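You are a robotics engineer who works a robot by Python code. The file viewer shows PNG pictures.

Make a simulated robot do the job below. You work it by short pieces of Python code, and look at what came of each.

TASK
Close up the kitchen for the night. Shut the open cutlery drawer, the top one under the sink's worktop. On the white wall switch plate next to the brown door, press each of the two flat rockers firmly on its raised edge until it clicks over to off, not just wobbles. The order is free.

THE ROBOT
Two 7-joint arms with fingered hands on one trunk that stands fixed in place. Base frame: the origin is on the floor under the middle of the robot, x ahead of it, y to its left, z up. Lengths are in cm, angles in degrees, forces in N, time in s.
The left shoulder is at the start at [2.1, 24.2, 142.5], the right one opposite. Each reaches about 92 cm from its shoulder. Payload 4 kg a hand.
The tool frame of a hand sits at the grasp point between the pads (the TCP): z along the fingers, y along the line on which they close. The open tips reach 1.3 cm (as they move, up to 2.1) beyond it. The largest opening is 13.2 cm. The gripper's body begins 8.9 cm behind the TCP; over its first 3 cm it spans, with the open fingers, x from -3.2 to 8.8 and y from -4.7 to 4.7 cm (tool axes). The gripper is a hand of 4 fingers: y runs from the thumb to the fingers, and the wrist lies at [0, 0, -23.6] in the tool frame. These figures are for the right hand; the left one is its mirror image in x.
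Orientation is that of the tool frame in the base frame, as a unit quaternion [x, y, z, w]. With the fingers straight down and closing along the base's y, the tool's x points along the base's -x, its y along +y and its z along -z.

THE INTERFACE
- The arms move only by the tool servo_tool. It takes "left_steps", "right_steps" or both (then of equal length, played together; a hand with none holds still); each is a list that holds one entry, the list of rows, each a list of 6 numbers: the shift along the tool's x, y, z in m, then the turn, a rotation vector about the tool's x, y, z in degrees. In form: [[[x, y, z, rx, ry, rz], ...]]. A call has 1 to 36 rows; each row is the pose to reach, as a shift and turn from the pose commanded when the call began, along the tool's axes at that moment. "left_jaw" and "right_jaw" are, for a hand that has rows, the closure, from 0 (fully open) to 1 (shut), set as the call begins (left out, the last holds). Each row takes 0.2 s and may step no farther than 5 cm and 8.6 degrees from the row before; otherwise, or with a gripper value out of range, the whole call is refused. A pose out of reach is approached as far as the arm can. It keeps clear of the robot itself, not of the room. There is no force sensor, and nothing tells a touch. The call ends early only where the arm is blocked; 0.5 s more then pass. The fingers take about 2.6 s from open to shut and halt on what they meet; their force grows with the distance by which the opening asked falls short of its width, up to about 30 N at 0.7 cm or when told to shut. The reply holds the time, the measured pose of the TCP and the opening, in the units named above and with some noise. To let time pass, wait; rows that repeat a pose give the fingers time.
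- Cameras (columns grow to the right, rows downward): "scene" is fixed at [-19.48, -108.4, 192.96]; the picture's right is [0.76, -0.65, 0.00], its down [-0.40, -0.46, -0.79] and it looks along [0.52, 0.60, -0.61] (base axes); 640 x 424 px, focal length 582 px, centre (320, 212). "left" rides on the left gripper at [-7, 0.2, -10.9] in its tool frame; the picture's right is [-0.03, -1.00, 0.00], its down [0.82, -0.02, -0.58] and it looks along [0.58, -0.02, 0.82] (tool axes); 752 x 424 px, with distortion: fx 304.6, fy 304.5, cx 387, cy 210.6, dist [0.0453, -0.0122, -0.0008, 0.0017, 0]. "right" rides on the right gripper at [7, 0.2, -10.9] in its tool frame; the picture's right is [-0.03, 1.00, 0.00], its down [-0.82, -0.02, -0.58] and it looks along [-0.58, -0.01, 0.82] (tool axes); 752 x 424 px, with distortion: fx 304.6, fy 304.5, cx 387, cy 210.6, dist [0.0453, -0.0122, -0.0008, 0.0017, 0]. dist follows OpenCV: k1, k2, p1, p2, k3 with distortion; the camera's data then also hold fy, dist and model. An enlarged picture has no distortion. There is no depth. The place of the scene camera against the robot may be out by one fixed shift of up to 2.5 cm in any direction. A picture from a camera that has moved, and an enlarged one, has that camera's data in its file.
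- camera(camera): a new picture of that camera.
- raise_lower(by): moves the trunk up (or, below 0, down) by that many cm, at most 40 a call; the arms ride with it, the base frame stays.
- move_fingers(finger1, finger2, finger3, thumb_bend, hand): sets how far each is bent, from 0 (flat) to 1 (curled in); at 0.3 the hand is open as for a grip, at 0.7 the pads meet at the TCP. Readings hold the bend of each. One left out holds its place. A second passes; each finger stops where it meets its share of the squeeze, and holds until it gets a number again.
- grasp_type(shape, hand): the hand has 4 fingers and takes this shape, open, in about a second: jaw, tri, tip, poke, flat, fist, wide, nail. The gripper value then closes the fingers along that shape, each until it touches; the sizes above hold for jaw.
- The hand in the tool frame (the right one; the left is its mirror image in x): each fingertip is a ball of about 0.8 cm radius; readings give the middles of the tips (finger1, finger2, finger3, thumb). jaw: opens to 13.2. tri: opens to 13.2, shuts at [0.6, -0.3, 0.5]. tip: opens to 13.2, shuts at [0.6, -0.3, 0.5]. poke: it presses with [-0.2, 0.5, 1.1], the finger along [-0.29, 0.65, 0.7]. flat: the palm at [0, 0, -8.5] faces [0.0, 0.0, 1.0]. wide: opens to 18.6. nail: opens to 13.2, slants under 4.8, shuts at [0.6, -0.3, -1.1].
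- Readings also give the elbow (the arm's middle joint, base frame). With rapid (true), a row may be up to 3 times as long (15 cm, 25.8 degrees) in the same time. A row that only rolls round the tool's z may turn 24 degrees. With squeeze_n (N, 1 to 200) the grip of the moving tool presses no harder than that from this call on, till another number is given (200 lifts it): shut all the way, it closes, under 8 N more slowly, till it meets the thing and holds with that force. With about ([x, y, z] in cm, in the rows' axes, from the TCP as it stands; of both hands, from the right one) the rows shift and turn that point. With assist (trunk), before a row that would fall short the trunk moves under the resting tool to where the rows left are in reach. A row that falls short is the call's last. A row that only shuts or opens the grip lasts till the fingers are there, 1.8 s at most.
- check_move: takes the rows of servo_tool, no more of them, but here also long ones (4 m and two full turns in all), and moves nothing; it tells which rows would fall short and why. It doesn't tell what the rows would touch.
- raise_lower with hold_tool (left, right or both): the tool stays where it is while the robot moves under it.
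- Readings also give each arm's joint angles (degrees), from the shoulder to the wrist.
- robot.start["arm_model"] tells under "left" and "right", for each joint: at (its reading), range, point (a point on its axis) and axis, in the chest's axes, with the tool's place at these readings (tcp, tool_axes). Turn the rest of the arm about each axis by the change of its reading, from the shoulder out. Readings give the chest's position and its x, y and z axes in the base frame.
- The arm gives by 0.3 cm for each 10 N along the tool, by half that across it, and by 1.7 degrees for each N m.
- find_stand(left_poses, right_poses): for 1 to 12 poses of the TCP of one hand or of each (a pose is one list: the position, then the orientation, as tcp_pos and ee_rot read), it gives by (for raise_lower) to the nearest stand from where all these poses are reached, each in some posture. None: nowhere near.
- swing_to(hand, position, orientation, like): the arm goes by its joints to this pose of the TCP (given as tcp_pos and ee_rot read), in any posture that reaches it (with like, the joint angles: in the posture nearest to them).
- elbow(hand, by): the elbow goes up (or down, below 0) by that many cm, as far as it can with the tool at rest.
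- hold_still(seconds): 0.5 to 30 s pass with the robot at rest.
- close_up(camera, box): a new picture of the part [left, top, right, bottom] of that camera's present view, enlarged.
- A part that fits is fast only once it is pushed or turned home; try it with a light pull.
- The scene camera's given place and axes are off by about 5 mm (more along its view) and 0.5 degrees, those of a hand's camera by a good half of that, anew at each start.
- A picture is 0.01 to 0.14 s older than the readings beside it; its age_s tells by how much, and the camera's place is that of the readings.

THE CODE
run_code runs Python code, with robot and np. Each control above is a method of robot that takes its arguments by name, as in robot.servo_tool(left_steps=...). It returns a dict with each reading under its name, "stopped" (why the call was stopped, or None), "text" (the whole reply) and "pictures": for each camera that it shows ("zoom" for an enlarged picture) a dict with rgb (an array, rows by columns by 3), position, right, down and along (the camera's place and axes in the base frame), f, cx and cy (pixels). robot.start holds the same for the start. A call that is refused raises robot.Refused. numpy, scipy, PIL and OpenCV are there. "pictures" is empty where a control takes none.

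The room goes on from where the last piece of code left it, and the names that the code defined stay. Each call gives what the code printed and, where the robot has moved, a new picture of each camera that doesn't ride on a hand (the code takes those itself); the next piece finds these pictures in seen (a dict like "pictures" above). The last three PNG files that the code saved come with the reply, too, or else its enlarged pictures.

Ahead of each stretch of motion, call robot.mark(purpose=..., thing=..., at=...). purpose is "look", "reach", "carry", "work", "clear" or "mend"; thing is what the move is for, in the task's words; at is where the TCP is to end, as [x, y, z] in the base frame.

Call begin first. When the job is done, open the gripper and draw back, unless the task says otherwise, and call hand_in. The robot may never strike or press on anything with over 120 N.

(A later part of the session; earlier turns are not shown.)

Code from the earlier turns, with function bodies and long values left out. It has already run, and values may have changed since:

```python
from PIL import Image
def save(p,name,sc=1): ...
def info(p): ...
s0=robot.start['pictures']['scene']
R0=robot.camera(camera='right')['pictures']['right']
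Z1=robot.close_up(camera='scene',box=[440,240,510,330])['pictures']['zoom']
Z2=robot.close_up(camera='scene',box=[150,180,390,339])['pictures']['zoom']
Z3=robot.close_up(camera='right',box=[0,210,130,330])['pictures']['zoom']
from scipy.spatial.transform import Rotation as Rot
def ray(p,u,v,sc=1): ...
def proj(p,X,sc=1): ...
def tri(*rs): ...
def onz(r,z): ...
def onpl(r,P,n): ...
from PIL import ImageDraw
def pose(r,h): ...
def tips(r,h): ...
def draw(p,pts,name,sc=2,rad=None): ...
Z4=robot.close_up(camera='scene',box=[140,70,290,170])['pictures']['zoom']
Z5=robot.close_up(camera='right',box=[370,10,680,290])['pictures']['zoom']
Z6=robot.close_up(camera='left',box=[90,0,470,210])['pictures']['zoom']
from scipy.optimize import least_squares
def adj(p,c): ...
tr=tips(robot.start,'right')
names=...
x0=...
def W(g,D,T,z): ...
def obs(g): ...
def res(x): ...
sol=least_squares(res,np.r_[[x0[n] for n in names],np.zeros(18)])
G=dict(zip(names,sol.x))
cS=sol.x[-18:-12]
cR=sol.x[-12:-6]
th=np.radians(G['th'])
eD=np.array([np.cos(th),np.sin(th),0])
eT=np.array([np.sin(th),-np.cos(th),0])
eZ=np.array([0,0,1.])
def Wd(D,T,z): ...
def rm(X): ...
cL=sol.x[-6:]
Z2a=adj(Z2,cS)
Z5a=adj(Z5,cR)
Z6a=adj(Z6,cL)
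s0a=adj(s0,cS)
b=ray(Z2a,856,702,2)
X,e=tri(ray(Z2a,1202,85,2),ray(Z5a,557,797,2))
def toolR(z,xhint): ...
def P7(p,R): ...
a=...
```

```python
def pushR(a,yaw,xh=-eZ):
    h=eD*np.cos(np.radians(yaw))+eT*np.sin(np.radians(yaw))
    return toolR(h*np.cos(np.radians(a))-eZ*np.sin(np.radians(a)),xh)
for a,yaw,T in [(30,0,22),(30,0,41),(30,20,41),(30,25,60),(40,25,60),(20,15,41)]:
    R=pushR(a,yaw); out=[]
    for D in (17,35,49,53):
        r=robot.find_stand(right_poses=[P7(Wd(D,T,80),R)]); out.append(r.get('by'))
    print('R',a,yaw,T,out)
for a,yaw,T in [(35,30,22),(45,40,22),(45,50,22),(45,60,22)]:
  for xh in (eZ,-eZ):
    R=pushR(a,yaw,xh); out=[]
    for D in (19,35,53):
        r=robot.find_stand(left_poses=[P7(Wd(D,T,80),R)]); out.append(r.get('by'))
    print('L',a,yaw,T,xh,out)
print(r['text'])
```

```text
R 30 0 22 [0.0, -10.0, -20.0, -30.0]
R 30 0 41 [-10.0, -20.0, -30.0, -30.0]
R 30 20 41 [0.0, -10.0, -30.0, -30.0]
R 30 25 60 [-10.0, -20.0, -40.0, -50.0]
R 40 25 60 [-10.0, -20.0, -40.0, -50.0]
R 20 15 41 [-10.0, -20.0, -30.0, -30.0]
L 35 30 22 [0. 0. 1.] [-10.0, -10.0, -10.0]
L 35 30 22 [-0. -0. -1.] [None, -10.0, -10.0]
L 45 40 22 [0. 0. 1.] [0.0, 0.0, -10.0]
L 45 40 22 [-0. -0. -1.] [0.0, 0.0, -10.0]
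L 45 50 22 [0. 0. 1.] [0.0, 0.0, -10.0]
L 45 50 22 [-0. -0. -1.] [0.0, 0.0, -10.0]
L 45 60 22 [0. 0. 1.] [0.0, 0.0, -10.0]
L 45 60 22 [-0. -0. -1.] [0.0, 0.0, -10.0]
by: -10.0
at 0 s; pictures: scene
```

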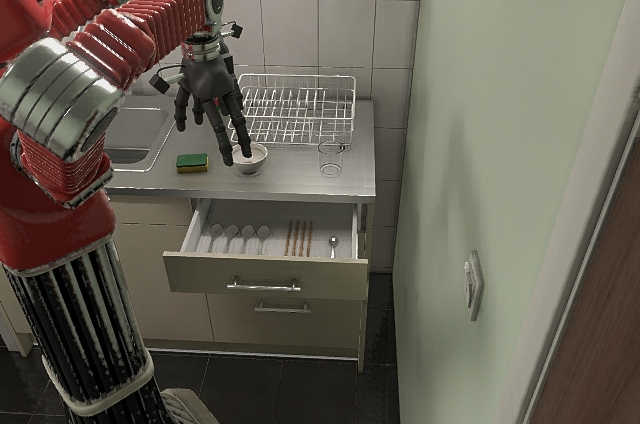

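```python
from scipy.spatial.transform import Slerp
def rows_from(p0,R0,poses):
    return [[float(v) for v in np.r_[R0.T@(p-p0)/100,np.degrees(Rot.from_matrix(R0.T@R).as_rotvec())]] for p,R in poses]
def ease(n,a=0.3,b=0.3):
    t=(np.arange(n)+0.5)/n; v=np.minimum(1,np.minimum(t/max(a,1e-6),(1-t)/max(b,1e-6))); v=np.sin(v*np.pi/2); s=np.cumsum(v); return s/s[-1]
def bez(P,s):
    P=[np.array(p,float) for p in P]
    while len(P)>1: P=[(1-s)*a+s*b for a,b in zip(P[:-1],P[1:])]
    return P[0]
def path(P,Ra,Rb,n,a=0.3,b=0.3,r0=0,r1=1):
    ss=np.linspace(0,1,400); X=np.array([bez(P,s) for s in ss]); L=np.r_[0,np.cumsum(np.linalg.norm(np.diff(X,axis=0),axis=1))]; 
    sl=Slerp([0,1],Rot.from_matrix([Ra,Rb])); out=[]
    for e in ease(n,a,b):
        s=np.interp(e*L[-1],L,ss) if L[-1]>1e-6 else e
        out.append((bez(P,s),sl(np.clip((e-r0)/(r1-r0),0,1)).as_matrix()))
    return out
def steps(p0,R0,poses):
    ps=[(p0,R0)]+poses
    return max(np.linalg.norm(a[0]-b[0]) for a,b in zip(ps,ps[1:])),max(np.degrees(Rot.from_matrix(a[1].T@b[1]).magnitude()) for a,b in zip(ps,ps[1:]))
Rp=pushR(30,10)
balls=[np.array([x,y,0.5]) for x in(-1.8,1.8) for y in(-.8,.8)]
lead=max((Rp@b)@eD for b in balls)+0.8; print('lead',lead)
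p0,R0m=pose(robot.start,'right'); dz=np.array([0,0,30.])
pre=Wd(18,58.5,80)
pl=path([p0,Wd(4,54,95)+dz,pre+dz],R0m,Rp,15)+path([pre+dz,Wd(53.6-lead+1,58.5,80)+dz],Rp,Rp,16)
print(steps(p0,R0m,pl))
r=robot.check_move(right_steps=[rows_from(p0,R0m,pl)]); print(r['text'])
```

```text
lead 2.2516797858207536
(np.float64(3.8757960315498083), np.float64(5.86466787509714))
every row is in reach
right fingertips at the last pose, as now bent (base frame): [[73.7, 2.3, 108.4], [75.1, 3.4, 111.5], [83.7, -8.7, 111.5], [82.3, -9.7, 108.4]]
at 0 s; pictures: scene
```

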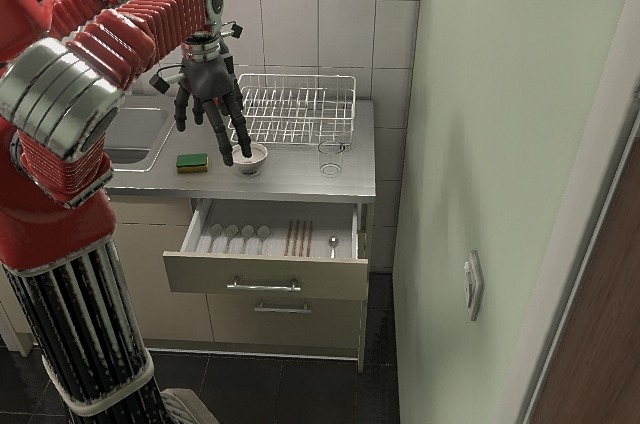

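```python
pre=Wd(17.5,58.5,79.5)
robot.mark(purpose='reach',thing='cutlery drawer',at=[float(v) for v in pre])
r=robot.raise_lower(by=-30); print(r['text'])
p0,R0m=pose(r,'right')
pl=path([p0,Wd(4,54,94),pre],R0m,Rp,15)
rows=rows_from(p0,R0m,pl)
c=robot.check_move(right_steps=[rows]); print(c['text'])
if r['stopped'] is None and c['text'].startswith('every row') and abs(p0[2]-113)<3:
    r=robot.servo_tool(right_steps=[rows],right_jaw=1.0); print(r['text'])
    p,R=pose(r,'right'); print(rm(p),np.degrees(Rot.from_matrix(Rp.T@R).as_rotvec()),rm(np.array(r['right_elbow'])))
R1=robot.camera(camera='right')['pictures']['right']; save(R1,'r.png',2)
```

```text
clock: 4.3
left_tcp_pos: [39.25, -7.03, 106.47]
left_ee_rot: [-0.001, 1.0, 0.0, 0.0]
left_opening: 13.17
left_shape: jaw
left_bend: [0.3, 0.3, 0.3, 0.3]
left_fingertips: [[-1.83, 7.4, 0.43], [1.82, 7.38, 0.5], [1.75, -7.36, 0.49], [-1.77, -7.34, 0.54]]
left_joint angles: [110.5, 5.6, -75.7, 96.9, -73.6, 103.3, 5.1]
left_elbow: [38.79, 24.67, 121.8]
right_tcp_pos: [23.96, -31.87, 113.1]
right_ee_rot: [0.0, 1.0, -0.001, 0.0]
right_opening: 13.16
right_shape: jaw
right_bend: [0.3, 0.3, 0.3, 0.3]
right_fingertips: [[1.77, 7.41, 0.51], [-1.82, 7.44, 0.49], [-1.74, -7.34, 0.51], [1.79, -7.33, 0.45]]
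right_joint angles: [34.8, 143.0, 2.7, 134.9, -30.7, 82.0, 117.1]
right_elbow: [-6.07, -45.6, 138.71]
trunk travel left (down, up): [-35.0, 40.5]
chest position: [2.88, 0.01, 112.6]
chest axes: [[0.994, 0.0, -0.1091], [0.0, 1.0, 0.0001], [0.1091, -0.0001, 0.994]]
every row is in reach
right fingertips at the last pose, as now bent (base frame): [[49.2, -22.6, 77.8], [50.7, -21.6, 80.9], [59.3, -33.6, 80.9], [57.8, -34.7, 77.8]]
clock: 8.5
left_tcp_pos: [39.26, -6.91, 106.28]
left_ee_rot: [-0.001, 1.0, 0.0, 0.0]
left_opening: 13.17
left_shape: jaw
left_bend: [0.3, 0.3, 0.3, 0.3]
left_fingertips: [[-1.83, 7.4, 0.43], [1.82, 7.38, 0.5], [1.75, -7.36, 0.49], [-1.77, -7.34, 0.54]]
left_joint angles: [110.6, 5.6, -75.6, 96.8, -73.6, 103.4, 5.1]
left_elbow: [38.74, 24.83, 121.57]
right_tcp_pos: [53.85, -28.27, 79.78]
right_ee_rot: [-0.263, 0.826, 0.152, 0.475]
right_opening: 2.68
right_shape: jaw
right_bend: [0.62, 0.62, 0.62, 0.61]
right_fingertips: [[1.78, 2.02, 0.55], [-1.84, 1.95, 0.58], [-1.82, -1.98, 0.61], [1.74, -2.42, 0.53]]
right_joint angles: [16.7, 69.7, -33.9, 115.5, -119.5, 19.6, 91.5]
right_elbow: [10.16, -56.67, 99.17]
right joints allow a turn about the tool's z of: [140.0, -310.0]
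trunk travel left (down, up): [-35.0, 40.5]
chest position: [2.83, -0.01, 112.4]
chest axes: [[0.9939, 0.0, -0.1102], [0.0, 1.0, 0.0001], [0.1102, -0.0001, 0.9939]]
[17.44 58.27 79.78] [0.2  0.17 0.2 ] [-33.42  46.88  99.17]
at 9 s; pictures: scene, r.png
```

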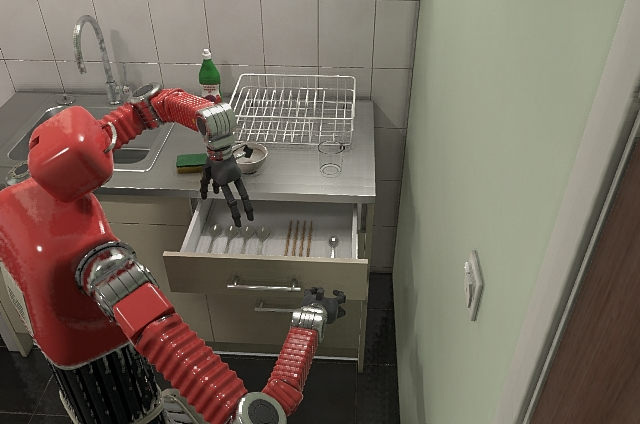

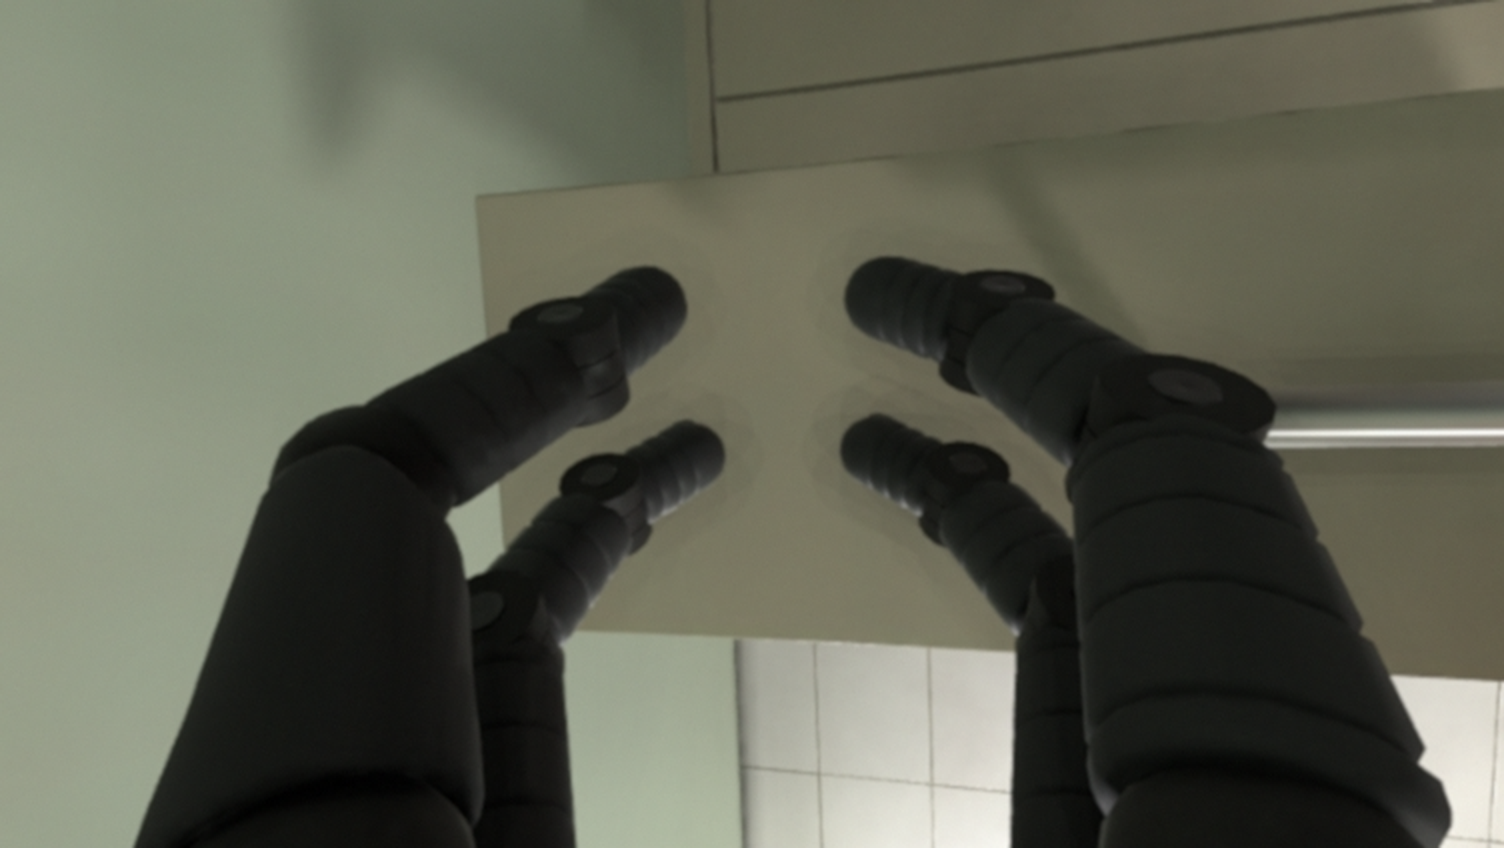

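```python
R1b=robot.camera(camera='right'); print(R1b['text']); R1b=R1b['pictures']['right']
for P in (R1,adj(R1,cR)):
    print('corner pred',proj(P,Wd(G['Df'],G['tr'],G['zb']),2),'obs 476,196')
    X,e=tri(ray(P,476,196,2),ray(Z2a,1148,640,2),ray(Z5a,376,533,2)); print(rm(X),e)
    for uv in [(600,632),(1000,651),(1500,680)]: print('top',rm(onpl(ray(P,*uv,2),Wd(23.5,0,0),eD)))
    for uv in [(476,196),(1000,144),(1500,88)]: print('bot',rm(onpl(ray(P,*uv,2),Wd(23.5,0,0),eD)))
    for uv in [(718,100),(1400,6),(708,0),(716,170)]: print('seam',rm(onpl(ray(P,*uv,2),Wd(53.6,0,0),eD)))
    print('handle',rm(onpl(ray(P,1400,430,2),Wd(19.5,0,0),eD)))
Z7=robot.close_up(camera='scene',box=[150,180,390,339])['pictures']['zoom']; save(Z7,'a.png',2); save(R1b,'r.png',2)
```

```text
taken
corner pred [500.27 201.99] obs 476,196
[23.26 68.73 73.7 ] [0.43, 0.25, 0.2]
top [23.5  65.84 88.13]
top [23.5  52.89 87.9 ]
top [23.5  40.99 87.69]
bot [23.5  69.42 73.44]
bot [23.5  53.04 73.25]
bot [23.5  41.97 73.15]
seam [53.6  69.34 58.37]
seam [53.6  24.94 57.85]
seam [53.6  69.89 51.1 ]
seam [53.6  69.69 63.58]
handle [19.5  46.1  80.84]
corner pred [492.27 198.23] obs 476,196
[23.29 68.65 73.75] [0.27, 0.15, 0.13]
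top [23.5  65.74 87.87]
top [23.5  53.15 87.69]
top [23.5  41.59 87.54]
bot [23.5  69.12 73.57]
bot [23.5  53.23 73.47]
bot [23.5  42.51 73.43]
seam [53.6  69.25 58.7 ]
seam [53.6  25.43 58.42]
seam [53.6  69.74 51.53]
seam [53.6  69.62 63.84]
handle [19.5  46.61 80.83]
at 9 s; pictures: a.png, r.png
```

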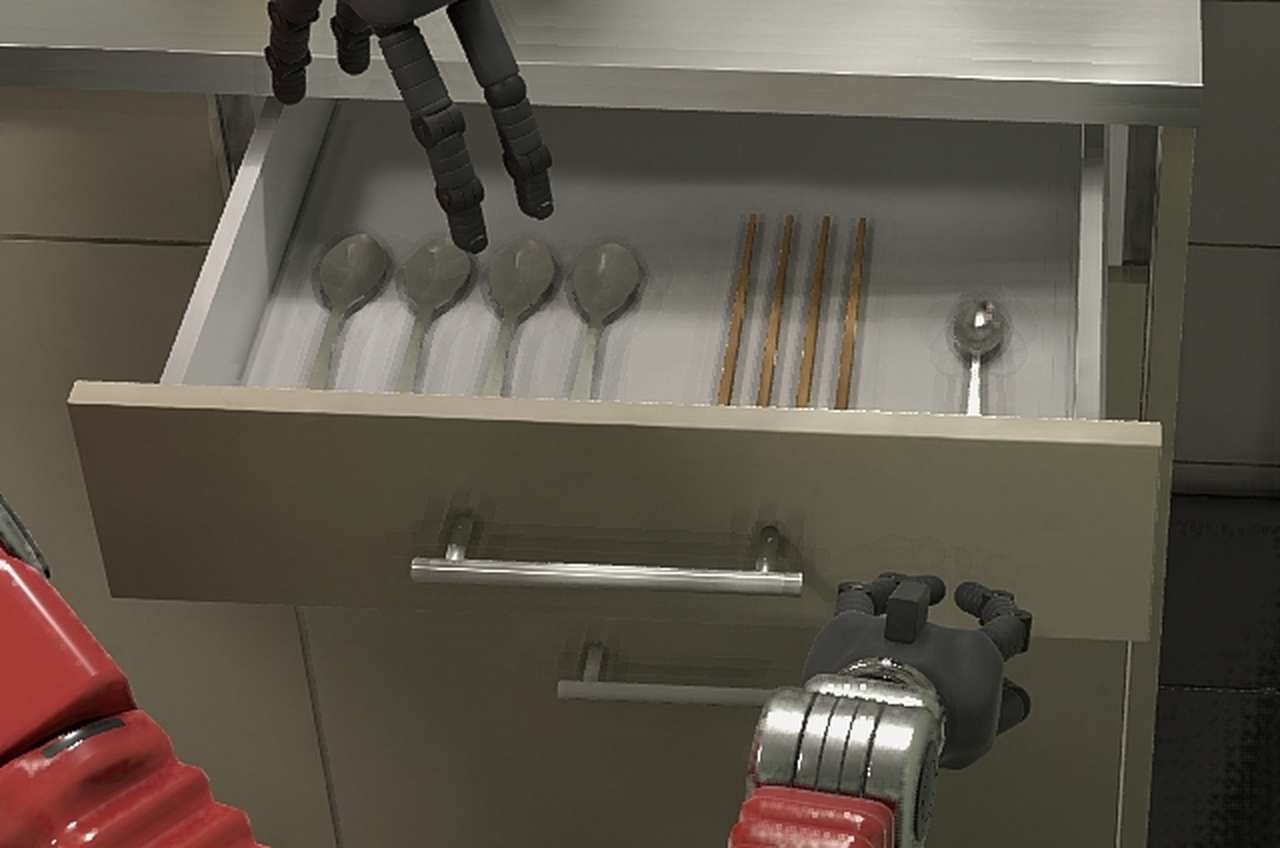

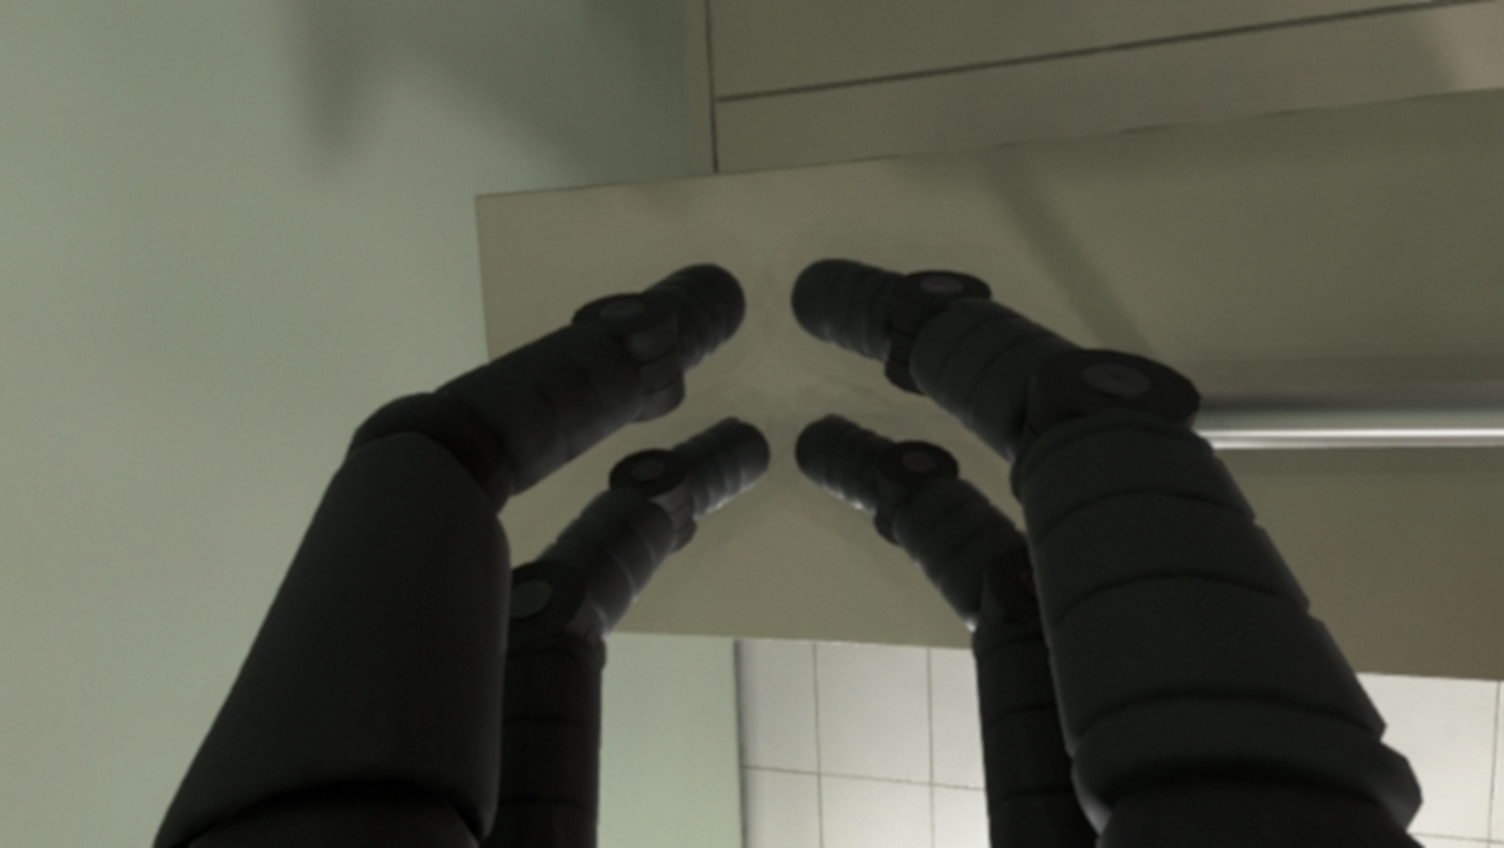

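```python
Z8=robot.close_up(camera='scene',box=[280,275,370,345])['pictures']['zoom']
p,R=pose(r,'right')
pts=[p+R@np.array(t) for t in [(-3.2,0,-9),(-5,0,-9),(-7,0,-9),(-3.2,0,-12),(-1.8,.8,.5),(-1.8,-.8,.5),(7,0,-10.9),(0,0,-23.6)]]
draw(adj(Z8,cS),pts,'a.png',2,0.3)
print([proj(adj(Z8,cS),X,2) for X in pts])
```

```text
[array([609.85, 260.89]), array([620.13, 177.5 ]), array([631.61,  84.49]), array([580.3 , 299.66]), array([653.26, 202.51]), array([723.8 , 214.86]), array([533.16, 757.75]), array([434.25, 628.11])]
at 9 s; pictures: a.png
```

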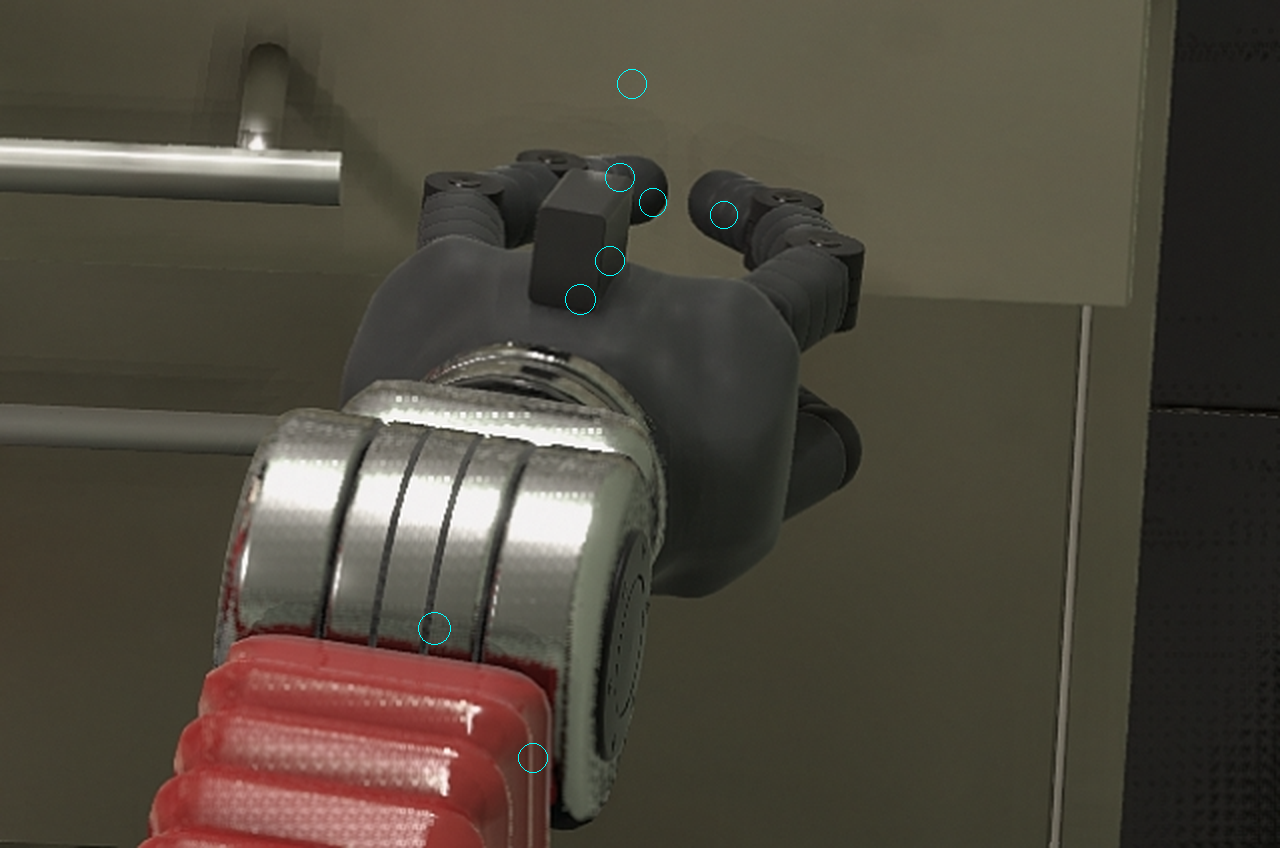

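```python
end=Wd(51.5,58.5,79.5)
robot.mark(purpose='work',thing='cutlery drawer',at=[float(v) for v in end])
cp,cRm=pre.copy(),Rp.copy()
d=np.array([.6,1,1.1,1.1,1.3,1.7,2.1,2.4,2.5,2.5,2.5,2.5,2.5,2.4,2.1,1.7,1.3,1.0,.7,.5,.3,.2]); s=np.cumsum(d)/d.sum()
pl=[(cp+(end-cp)*k,Rp) for k in s]
rows=rows_from(cp,cRm,pl)
c=robot.check_move(right_steps=[rows]); print(c['text'])
if c['text'].startswith('every row'):
    r=robot.servo_tool(right_steps=[rows]); print(r['text'],r['stopped']); cp=end.copy()
    p,R=pose(r,'right'); print(rm(p),np.degrees(Rot.from_matrix(Rp.T@R).as_rotvec()),[rm(t) for t in tips(r,'right')])
R2=robot.camera(camera='right')['pictures']['right']; save(R2,'r.png',2)
Z9=robot.close_up(camera='scene',box=[150,150,390,309])['pictures']['zoom']; save(Z9,'a.png',2)
```

```text
every row is in reach
right fingertips at the last pose, as now bent (base frame): [[76.8, -3.5, 77.8], [78.2, -2.4, 80.9], [79.4, -4.1, 80.9], [78.1, -5.4, 77.8]]
clock: 13.8
left_tcp_pos: [39.29, -7.05, 106.44]
left_ee_rot: [-0.001, 1.0, 0.0, 0.0]
left_opening: 13.17
left_shape: jaw
left_bend: [0.3, 0.3, 0.3, 0.3]
left_fingertips: [[-1.83, 7.4, 0.43], [1.82, 7.38, 0.5], [1.75, -7.36, 0.49], [-1.77, -7.34, 0.54]]
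left_joint angles: [110.6, 5.6, -75.6, 96.8, -73.5, 103.5, 5.1]
left_elbow: [38.74, 24.83, 121.57]
right_tcp_pos: [77.35, -4.35, 79.74]
right_ee_rot: [-0.264, 0.825, 0.152, 0.476]
right_opening: 0.0
right_shape: jaw
right_bend: [0.72, 0.72, 0.71, 0.71]
right_fingertips: [[1.77, 0.36, 0.54], [-1.78, 0.39, 0.39], [-1.74, -0.48, 0.51], [1.84, -0.54, 0.41]]
right_joint angles: [54.2, 16.1, -45.9, 67.2, -133.2, 36.2, 84.2]
right_elbow: [32.07, -31.9, 90.8]
right joints allow a turn about the tool's z of: [130.0, -350.0]
trunk travel left (down, up): [-35.0, 40.5]
chest position: [2.74, 0.01, 112.4]
chest axes: [[0.9939, 0.0, -0.1099], [0.0, 1.0, 0.0004], [0.1099, -0.0004, 0.9939]] None
[50.97 58.35 79.74] [0.16 0.04 0.06] [array([50.62, 57.92, 77.94]), array([52.25, 58.18, 81.09]), array([52.18, 59.05, 80.99]), array([50.32, 58.78, 77.94])]
at 14 s; pictures: scene, r.png, a.png
```

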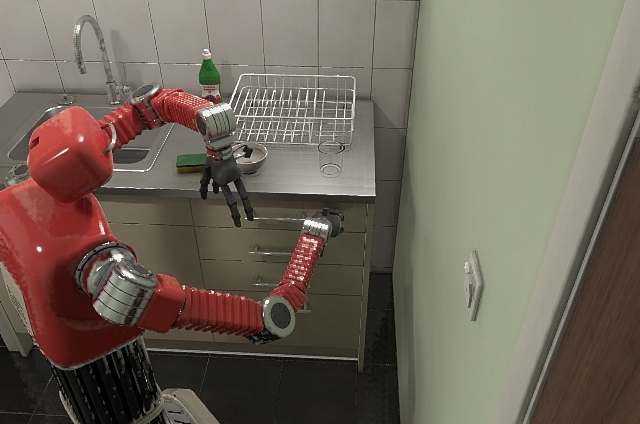

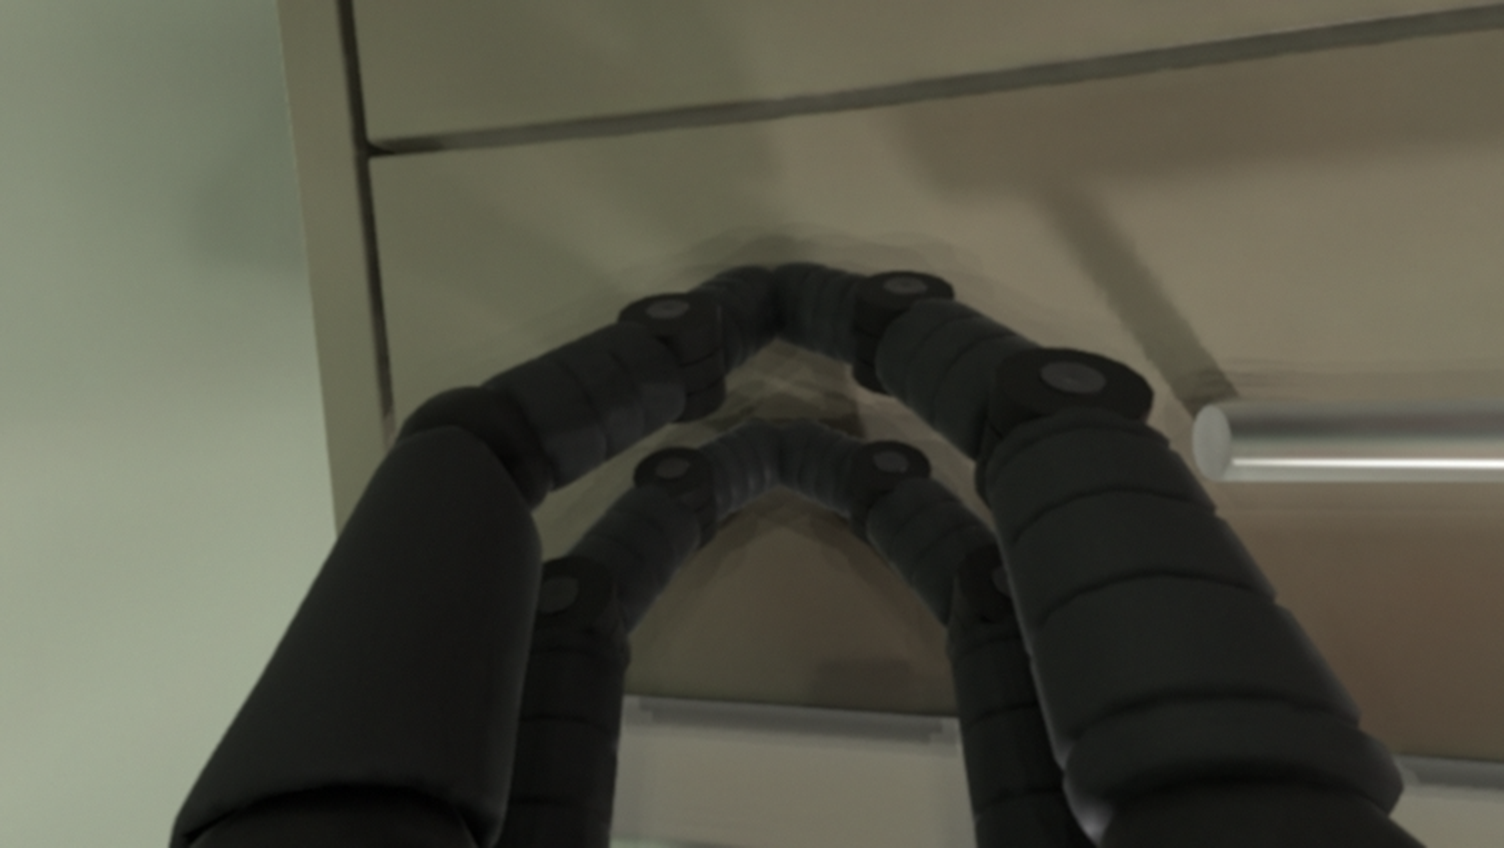

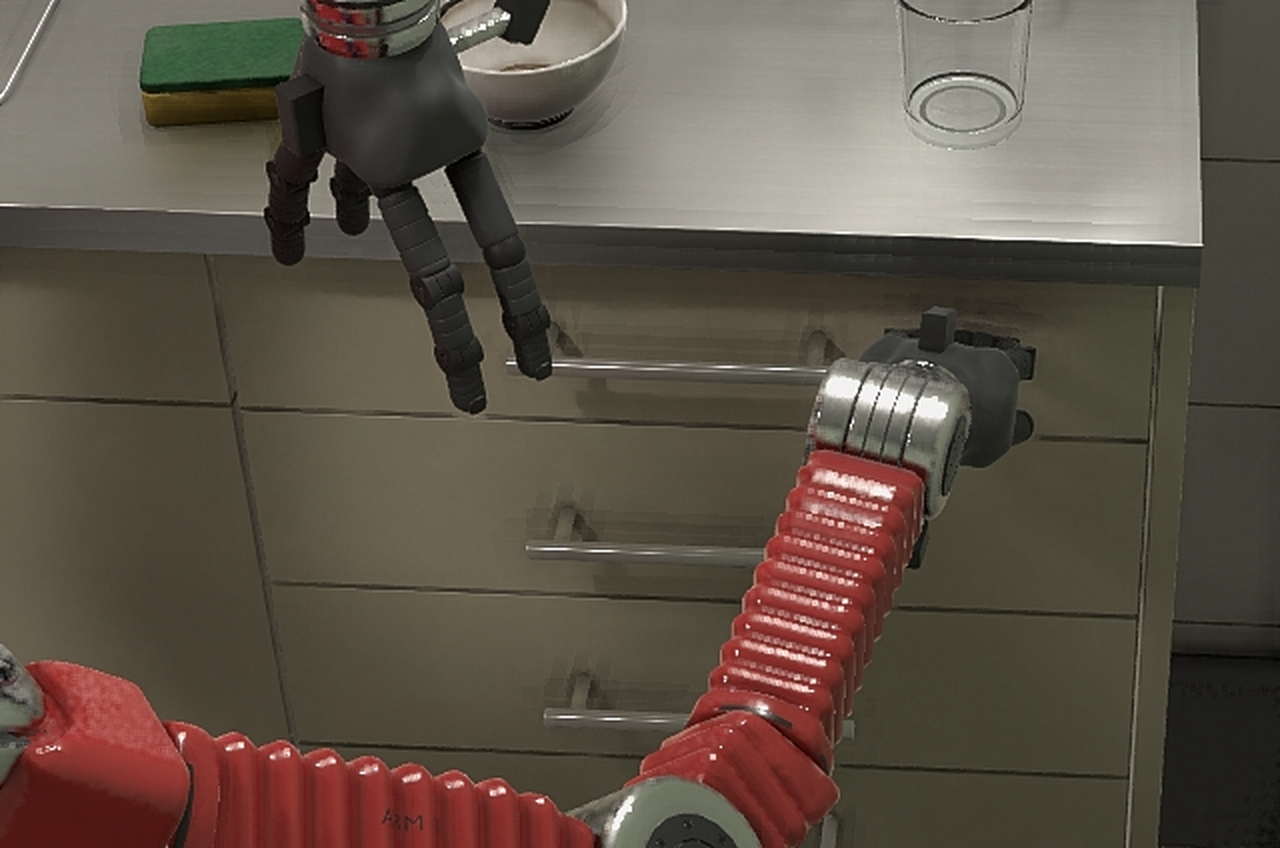

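```python
Za=robot.close_up(camera='right',box=[130,30,260,130])['pictures']['zoom']; save(Za,'a.png',1)
Zb=robot.close_up(camera='scene',box=[170,195,250,248])['pictures']['zoom']; save(Zb,'b.png',1)
Rs=pushR(10,108)
preS=Wd(-20.0,72,126.5)
pl=path([cp,Wd(22,58.5,80),Wd(5,74,112),preS],cRm,Rs,26,a=0.25,b=0.3,r0=0.12,r1=1.0)
sh=np.array(r['chest position'])+np.array(r['chest axes']).T@np.array([1.92,-24.23,0.15])
for p,R in pl[::2]+pl[-1:]: w=p-23.6*R[:,2]; print(rm(p),rm(w),round(np.linalg.norm(w-sh),1))
print(steps(cp,cRm,pl))
rows=rows_from(cp,cRm,pl)
c=robot.check_move(right_steps=[rows]); print(c['text'])
```

```text
[50.99 58.5  79.51] [30.86 54.95 91.31] 60.5
[47.08 58.62 79.82] [26.95 55.07 91.62] 57.6
[40.31 59.25 81.27] [20.22 55.33 93.01] 52.7
[32.65 60.61 84.36] [13.39 52.68 95.46] 45.7
[25.51 62.42 88.62] [ 7.83 50.67 98.94] 39.8
[18.9  64.42 93.6 ] [  3.5   49.25 103.05] 35.1
[12.66 66.46 99.01] [  0.13  48.37 107.54] 31.8
[  6.59  68.38 104.67] [ -2.55  47.98 112.24] 30.0
[  0.52  70.06 110.39] [ -4.86  48.06 117.02] 29.6
[ -5.72  71.35 116.03] [ -7.09  48.5  121.74] 30.6
[-11.83  72.06 121.01] [ -9.37  49.11 125.95] 32.2
[-16.81  72.16 124.53] [-11.41  49.62 128.93] 33.8
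[-19.63  72.03 126.28] [-12.65  49.87 130.42] 34.7
[-20.   72.  126.5] [-12.82  49.9  130.6 ] 34.8
(np.float64(4.256587389056134), np.float64(5.430375396397343))
every row is in reach
right fingertips at the last pose, as now bent (base frame): [[37.8, -64.7, 124.7], [38.0, -65.2, 128.2], [37.3, -65.7, 128.2], [36.9, -65.0, 124.7]]
at 14 s; pictures: scene, a.png, b.png
```

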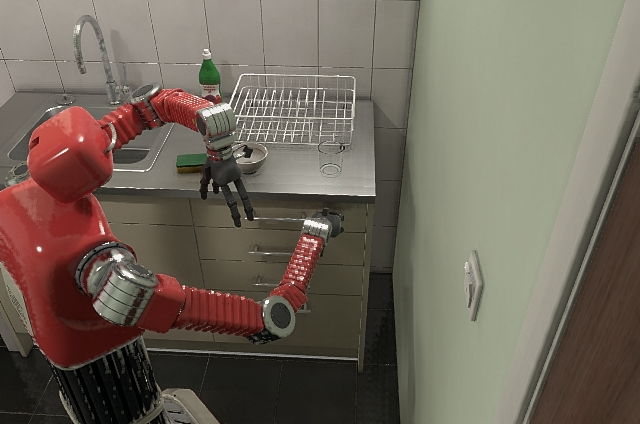

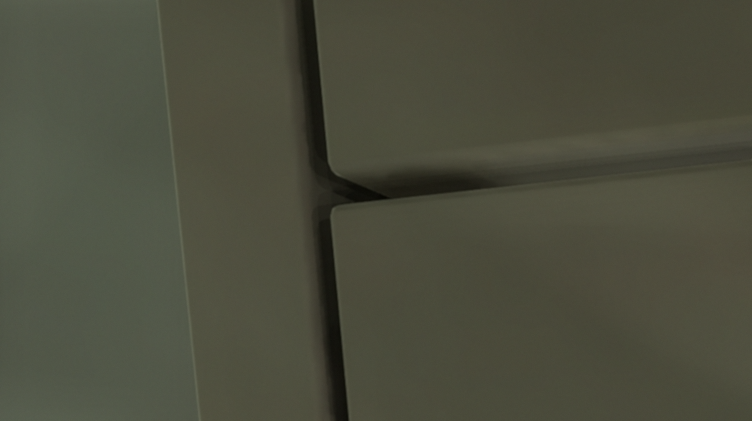

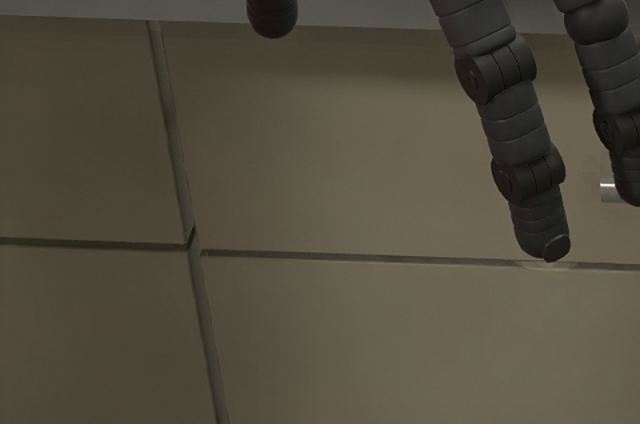

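```python
robot.mark(purpose='reach',thing='rockers of the wall switch',at=[float(v) for v in preS])
r=robot.servo_tool(right_steps=[rows]); print(r['stopped']); cp=preS.copy(); cRm=Rs.copy()
p,R=pose(r,'right'); print(rm(p),np.degrees(Rot.from_matrix(Rs.T@R).as_rotvec()))
if r['stopped'] is None:
    r=robot.grasp_type(shape='poke',hand='right'); print(r['text'])
p,R=pose(r,'right'); print(rm(p),np.degrees(Rot.from_matrix(Rs.T@R).as_rotvec()),[rm(t) for t in tips(r,'right')],rm(np.array(r['right_elbow'])))
R3=robot.camera(camera='right')['pictures']['right']; save(R3,'r.png',2)
Z10=robot.close_up(camera='scene',box=[380,220,530,340])['pictures']['zoom']; save(Z10,'a.png',2)
```

```text
None
[-20.3   71.99 126.6 ] [-0.16  0.11 -0.07]
clock: 21.0
left_tcp_pos: [39.23, -6.89, 106.41]
left_ee_rot: [-0.001, 1.0, 0.0, 0.0]
left_opening: 13.17
left_shape: jaw
left_bend: [0.3, 0.3, 0.3, 0.3]
left_fingertips: [[-1.83, 7.4, 0.43], [1.82, 7.38, 0.5], [1.75, -7.36, 0.49], [-1.77, -7.34, 0.54]]
left_joint angles: [110.9, 5.5, -75.4, 96.7, -73.3, 103.7, 5.1]
left_elbow: [38.92, 24.91, 121.55]
right_tcp_pos: [37.29, -64.83, 126.58]
right_ee_rot: [0.396, 0.657, -0.332, 0.55]
right_opening: 0.0
right_shape: poke
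right_bend: [0.8, 0.8, 0.81, 0.32]
right_fingertips: [[1.75, 0.87, -2.95], [-1.85, 0.96, -2.99], [-1.79, -0.89, -3.15], [0.13, 0.36, 0.47]]
right_joint angles: [23.9, 78.0, 30.7, 129.2, -161.3, 111.6, 136.6]
right_elbow: [8.95, -59.31, 107.28]
trunk travel left (down, up): [-35.0, 40.5]
chest position: [3.01, -0.07, 112.13]
chest axes: [[0.9936, 0.0, -0.1126], [0.0, 1.0, 0.0001], [0.1126, -0.0001, 0.9936]]
[-20.28  71.99 126.58] [-0.16  0.11 -0.07] [array([-18.47,  69.2 , 125.37]), array([-18.56,  69.79, 128.93]), array([-20.27,  69.06, 128.9 ]), array([-20.07,  72.52, 126.37])] [-36.15  47.87 107.28]
at 21 s; pictures: scene, r.png, a.png
```

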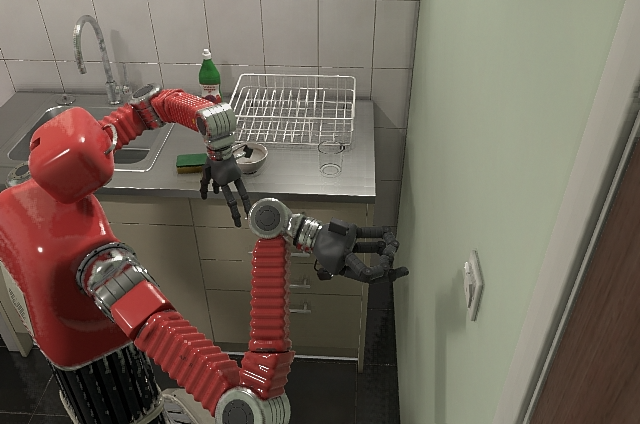

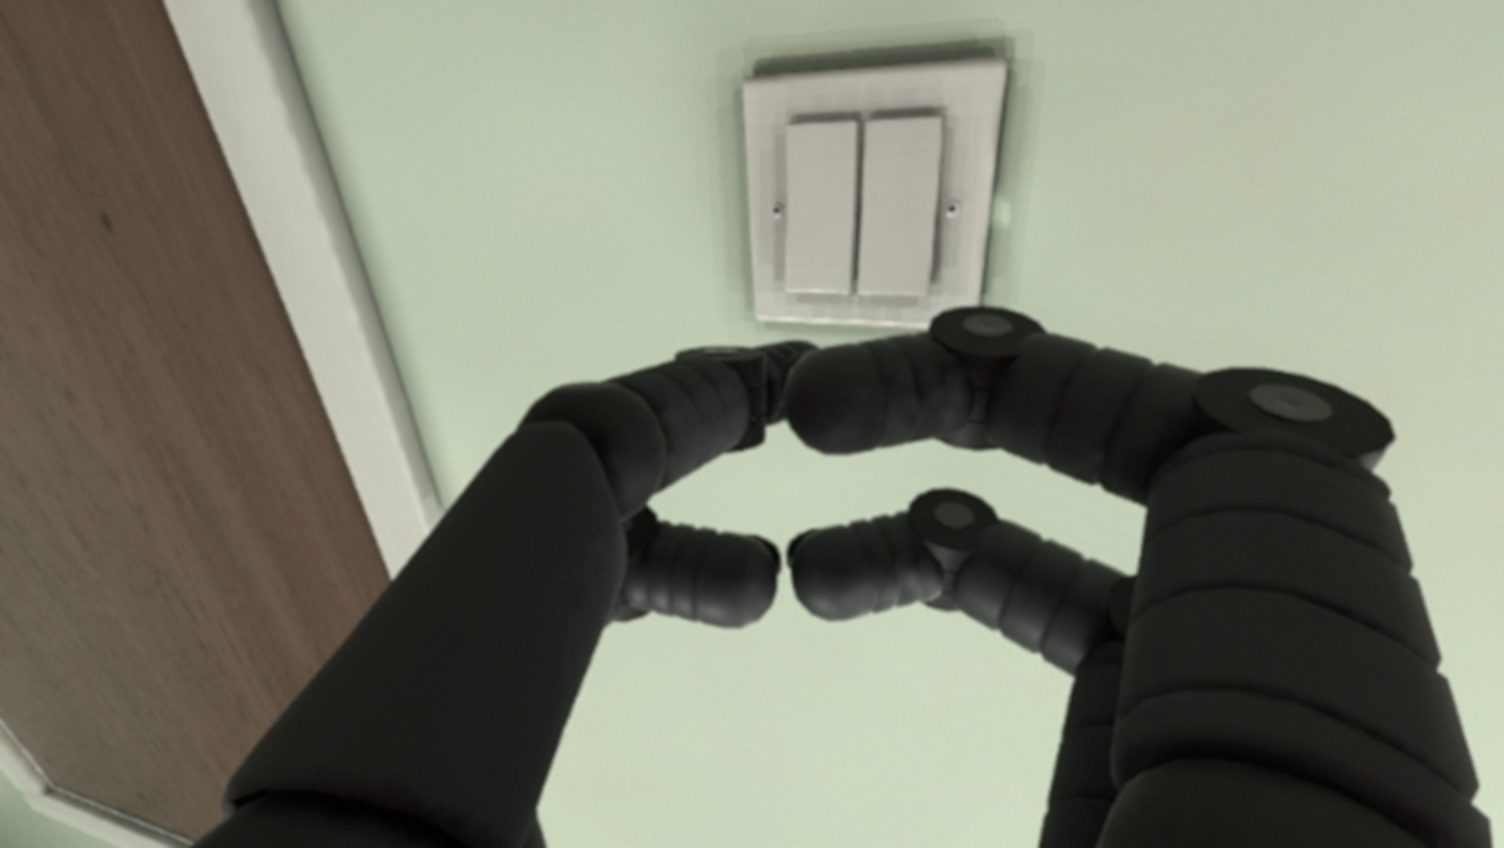

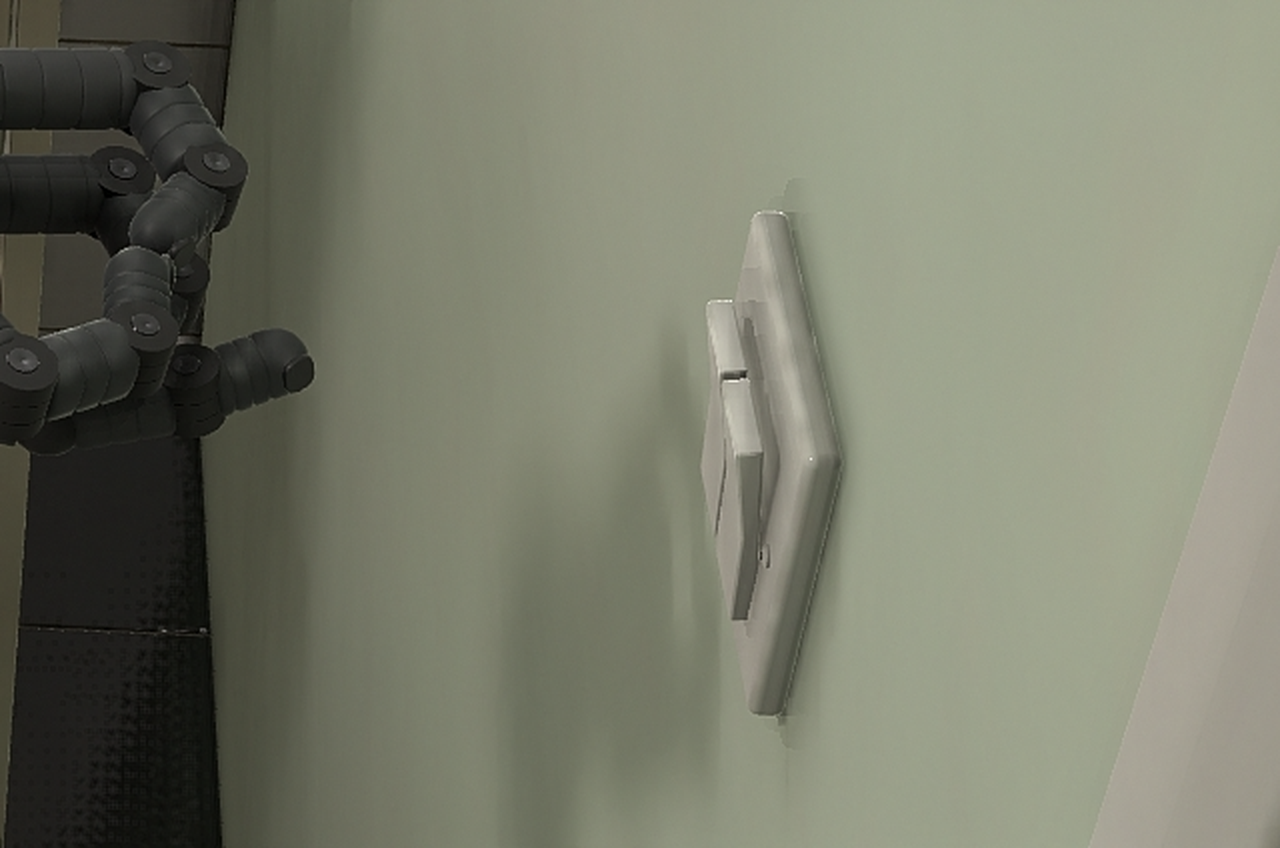

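```python
Z11=robot.close_up(camera='right',box=[355,15,525,185])['pictures']['zoom']; save(Z11,'a.png',2)
Z12=robot.close_up(camera='scene',box=[385,240,492,311])['pictures']['zoom']
draw(adj(Z12,cS),tips(r,'right'),'b.png',2,0.8)
draw(R3,tips(r,'right'),'c.png',2,0.8)
print([proj(adj(Z12,cS),X,2) for X in tips(r,'right')])
```

```text
[array([-16.69, 359.35]), array([ 42.9 , 180.03]), array([ -6.3 , 263.61]), array([230.25, 396.69])]
at 21 s; pictures: a.png, b.png, c.png
```

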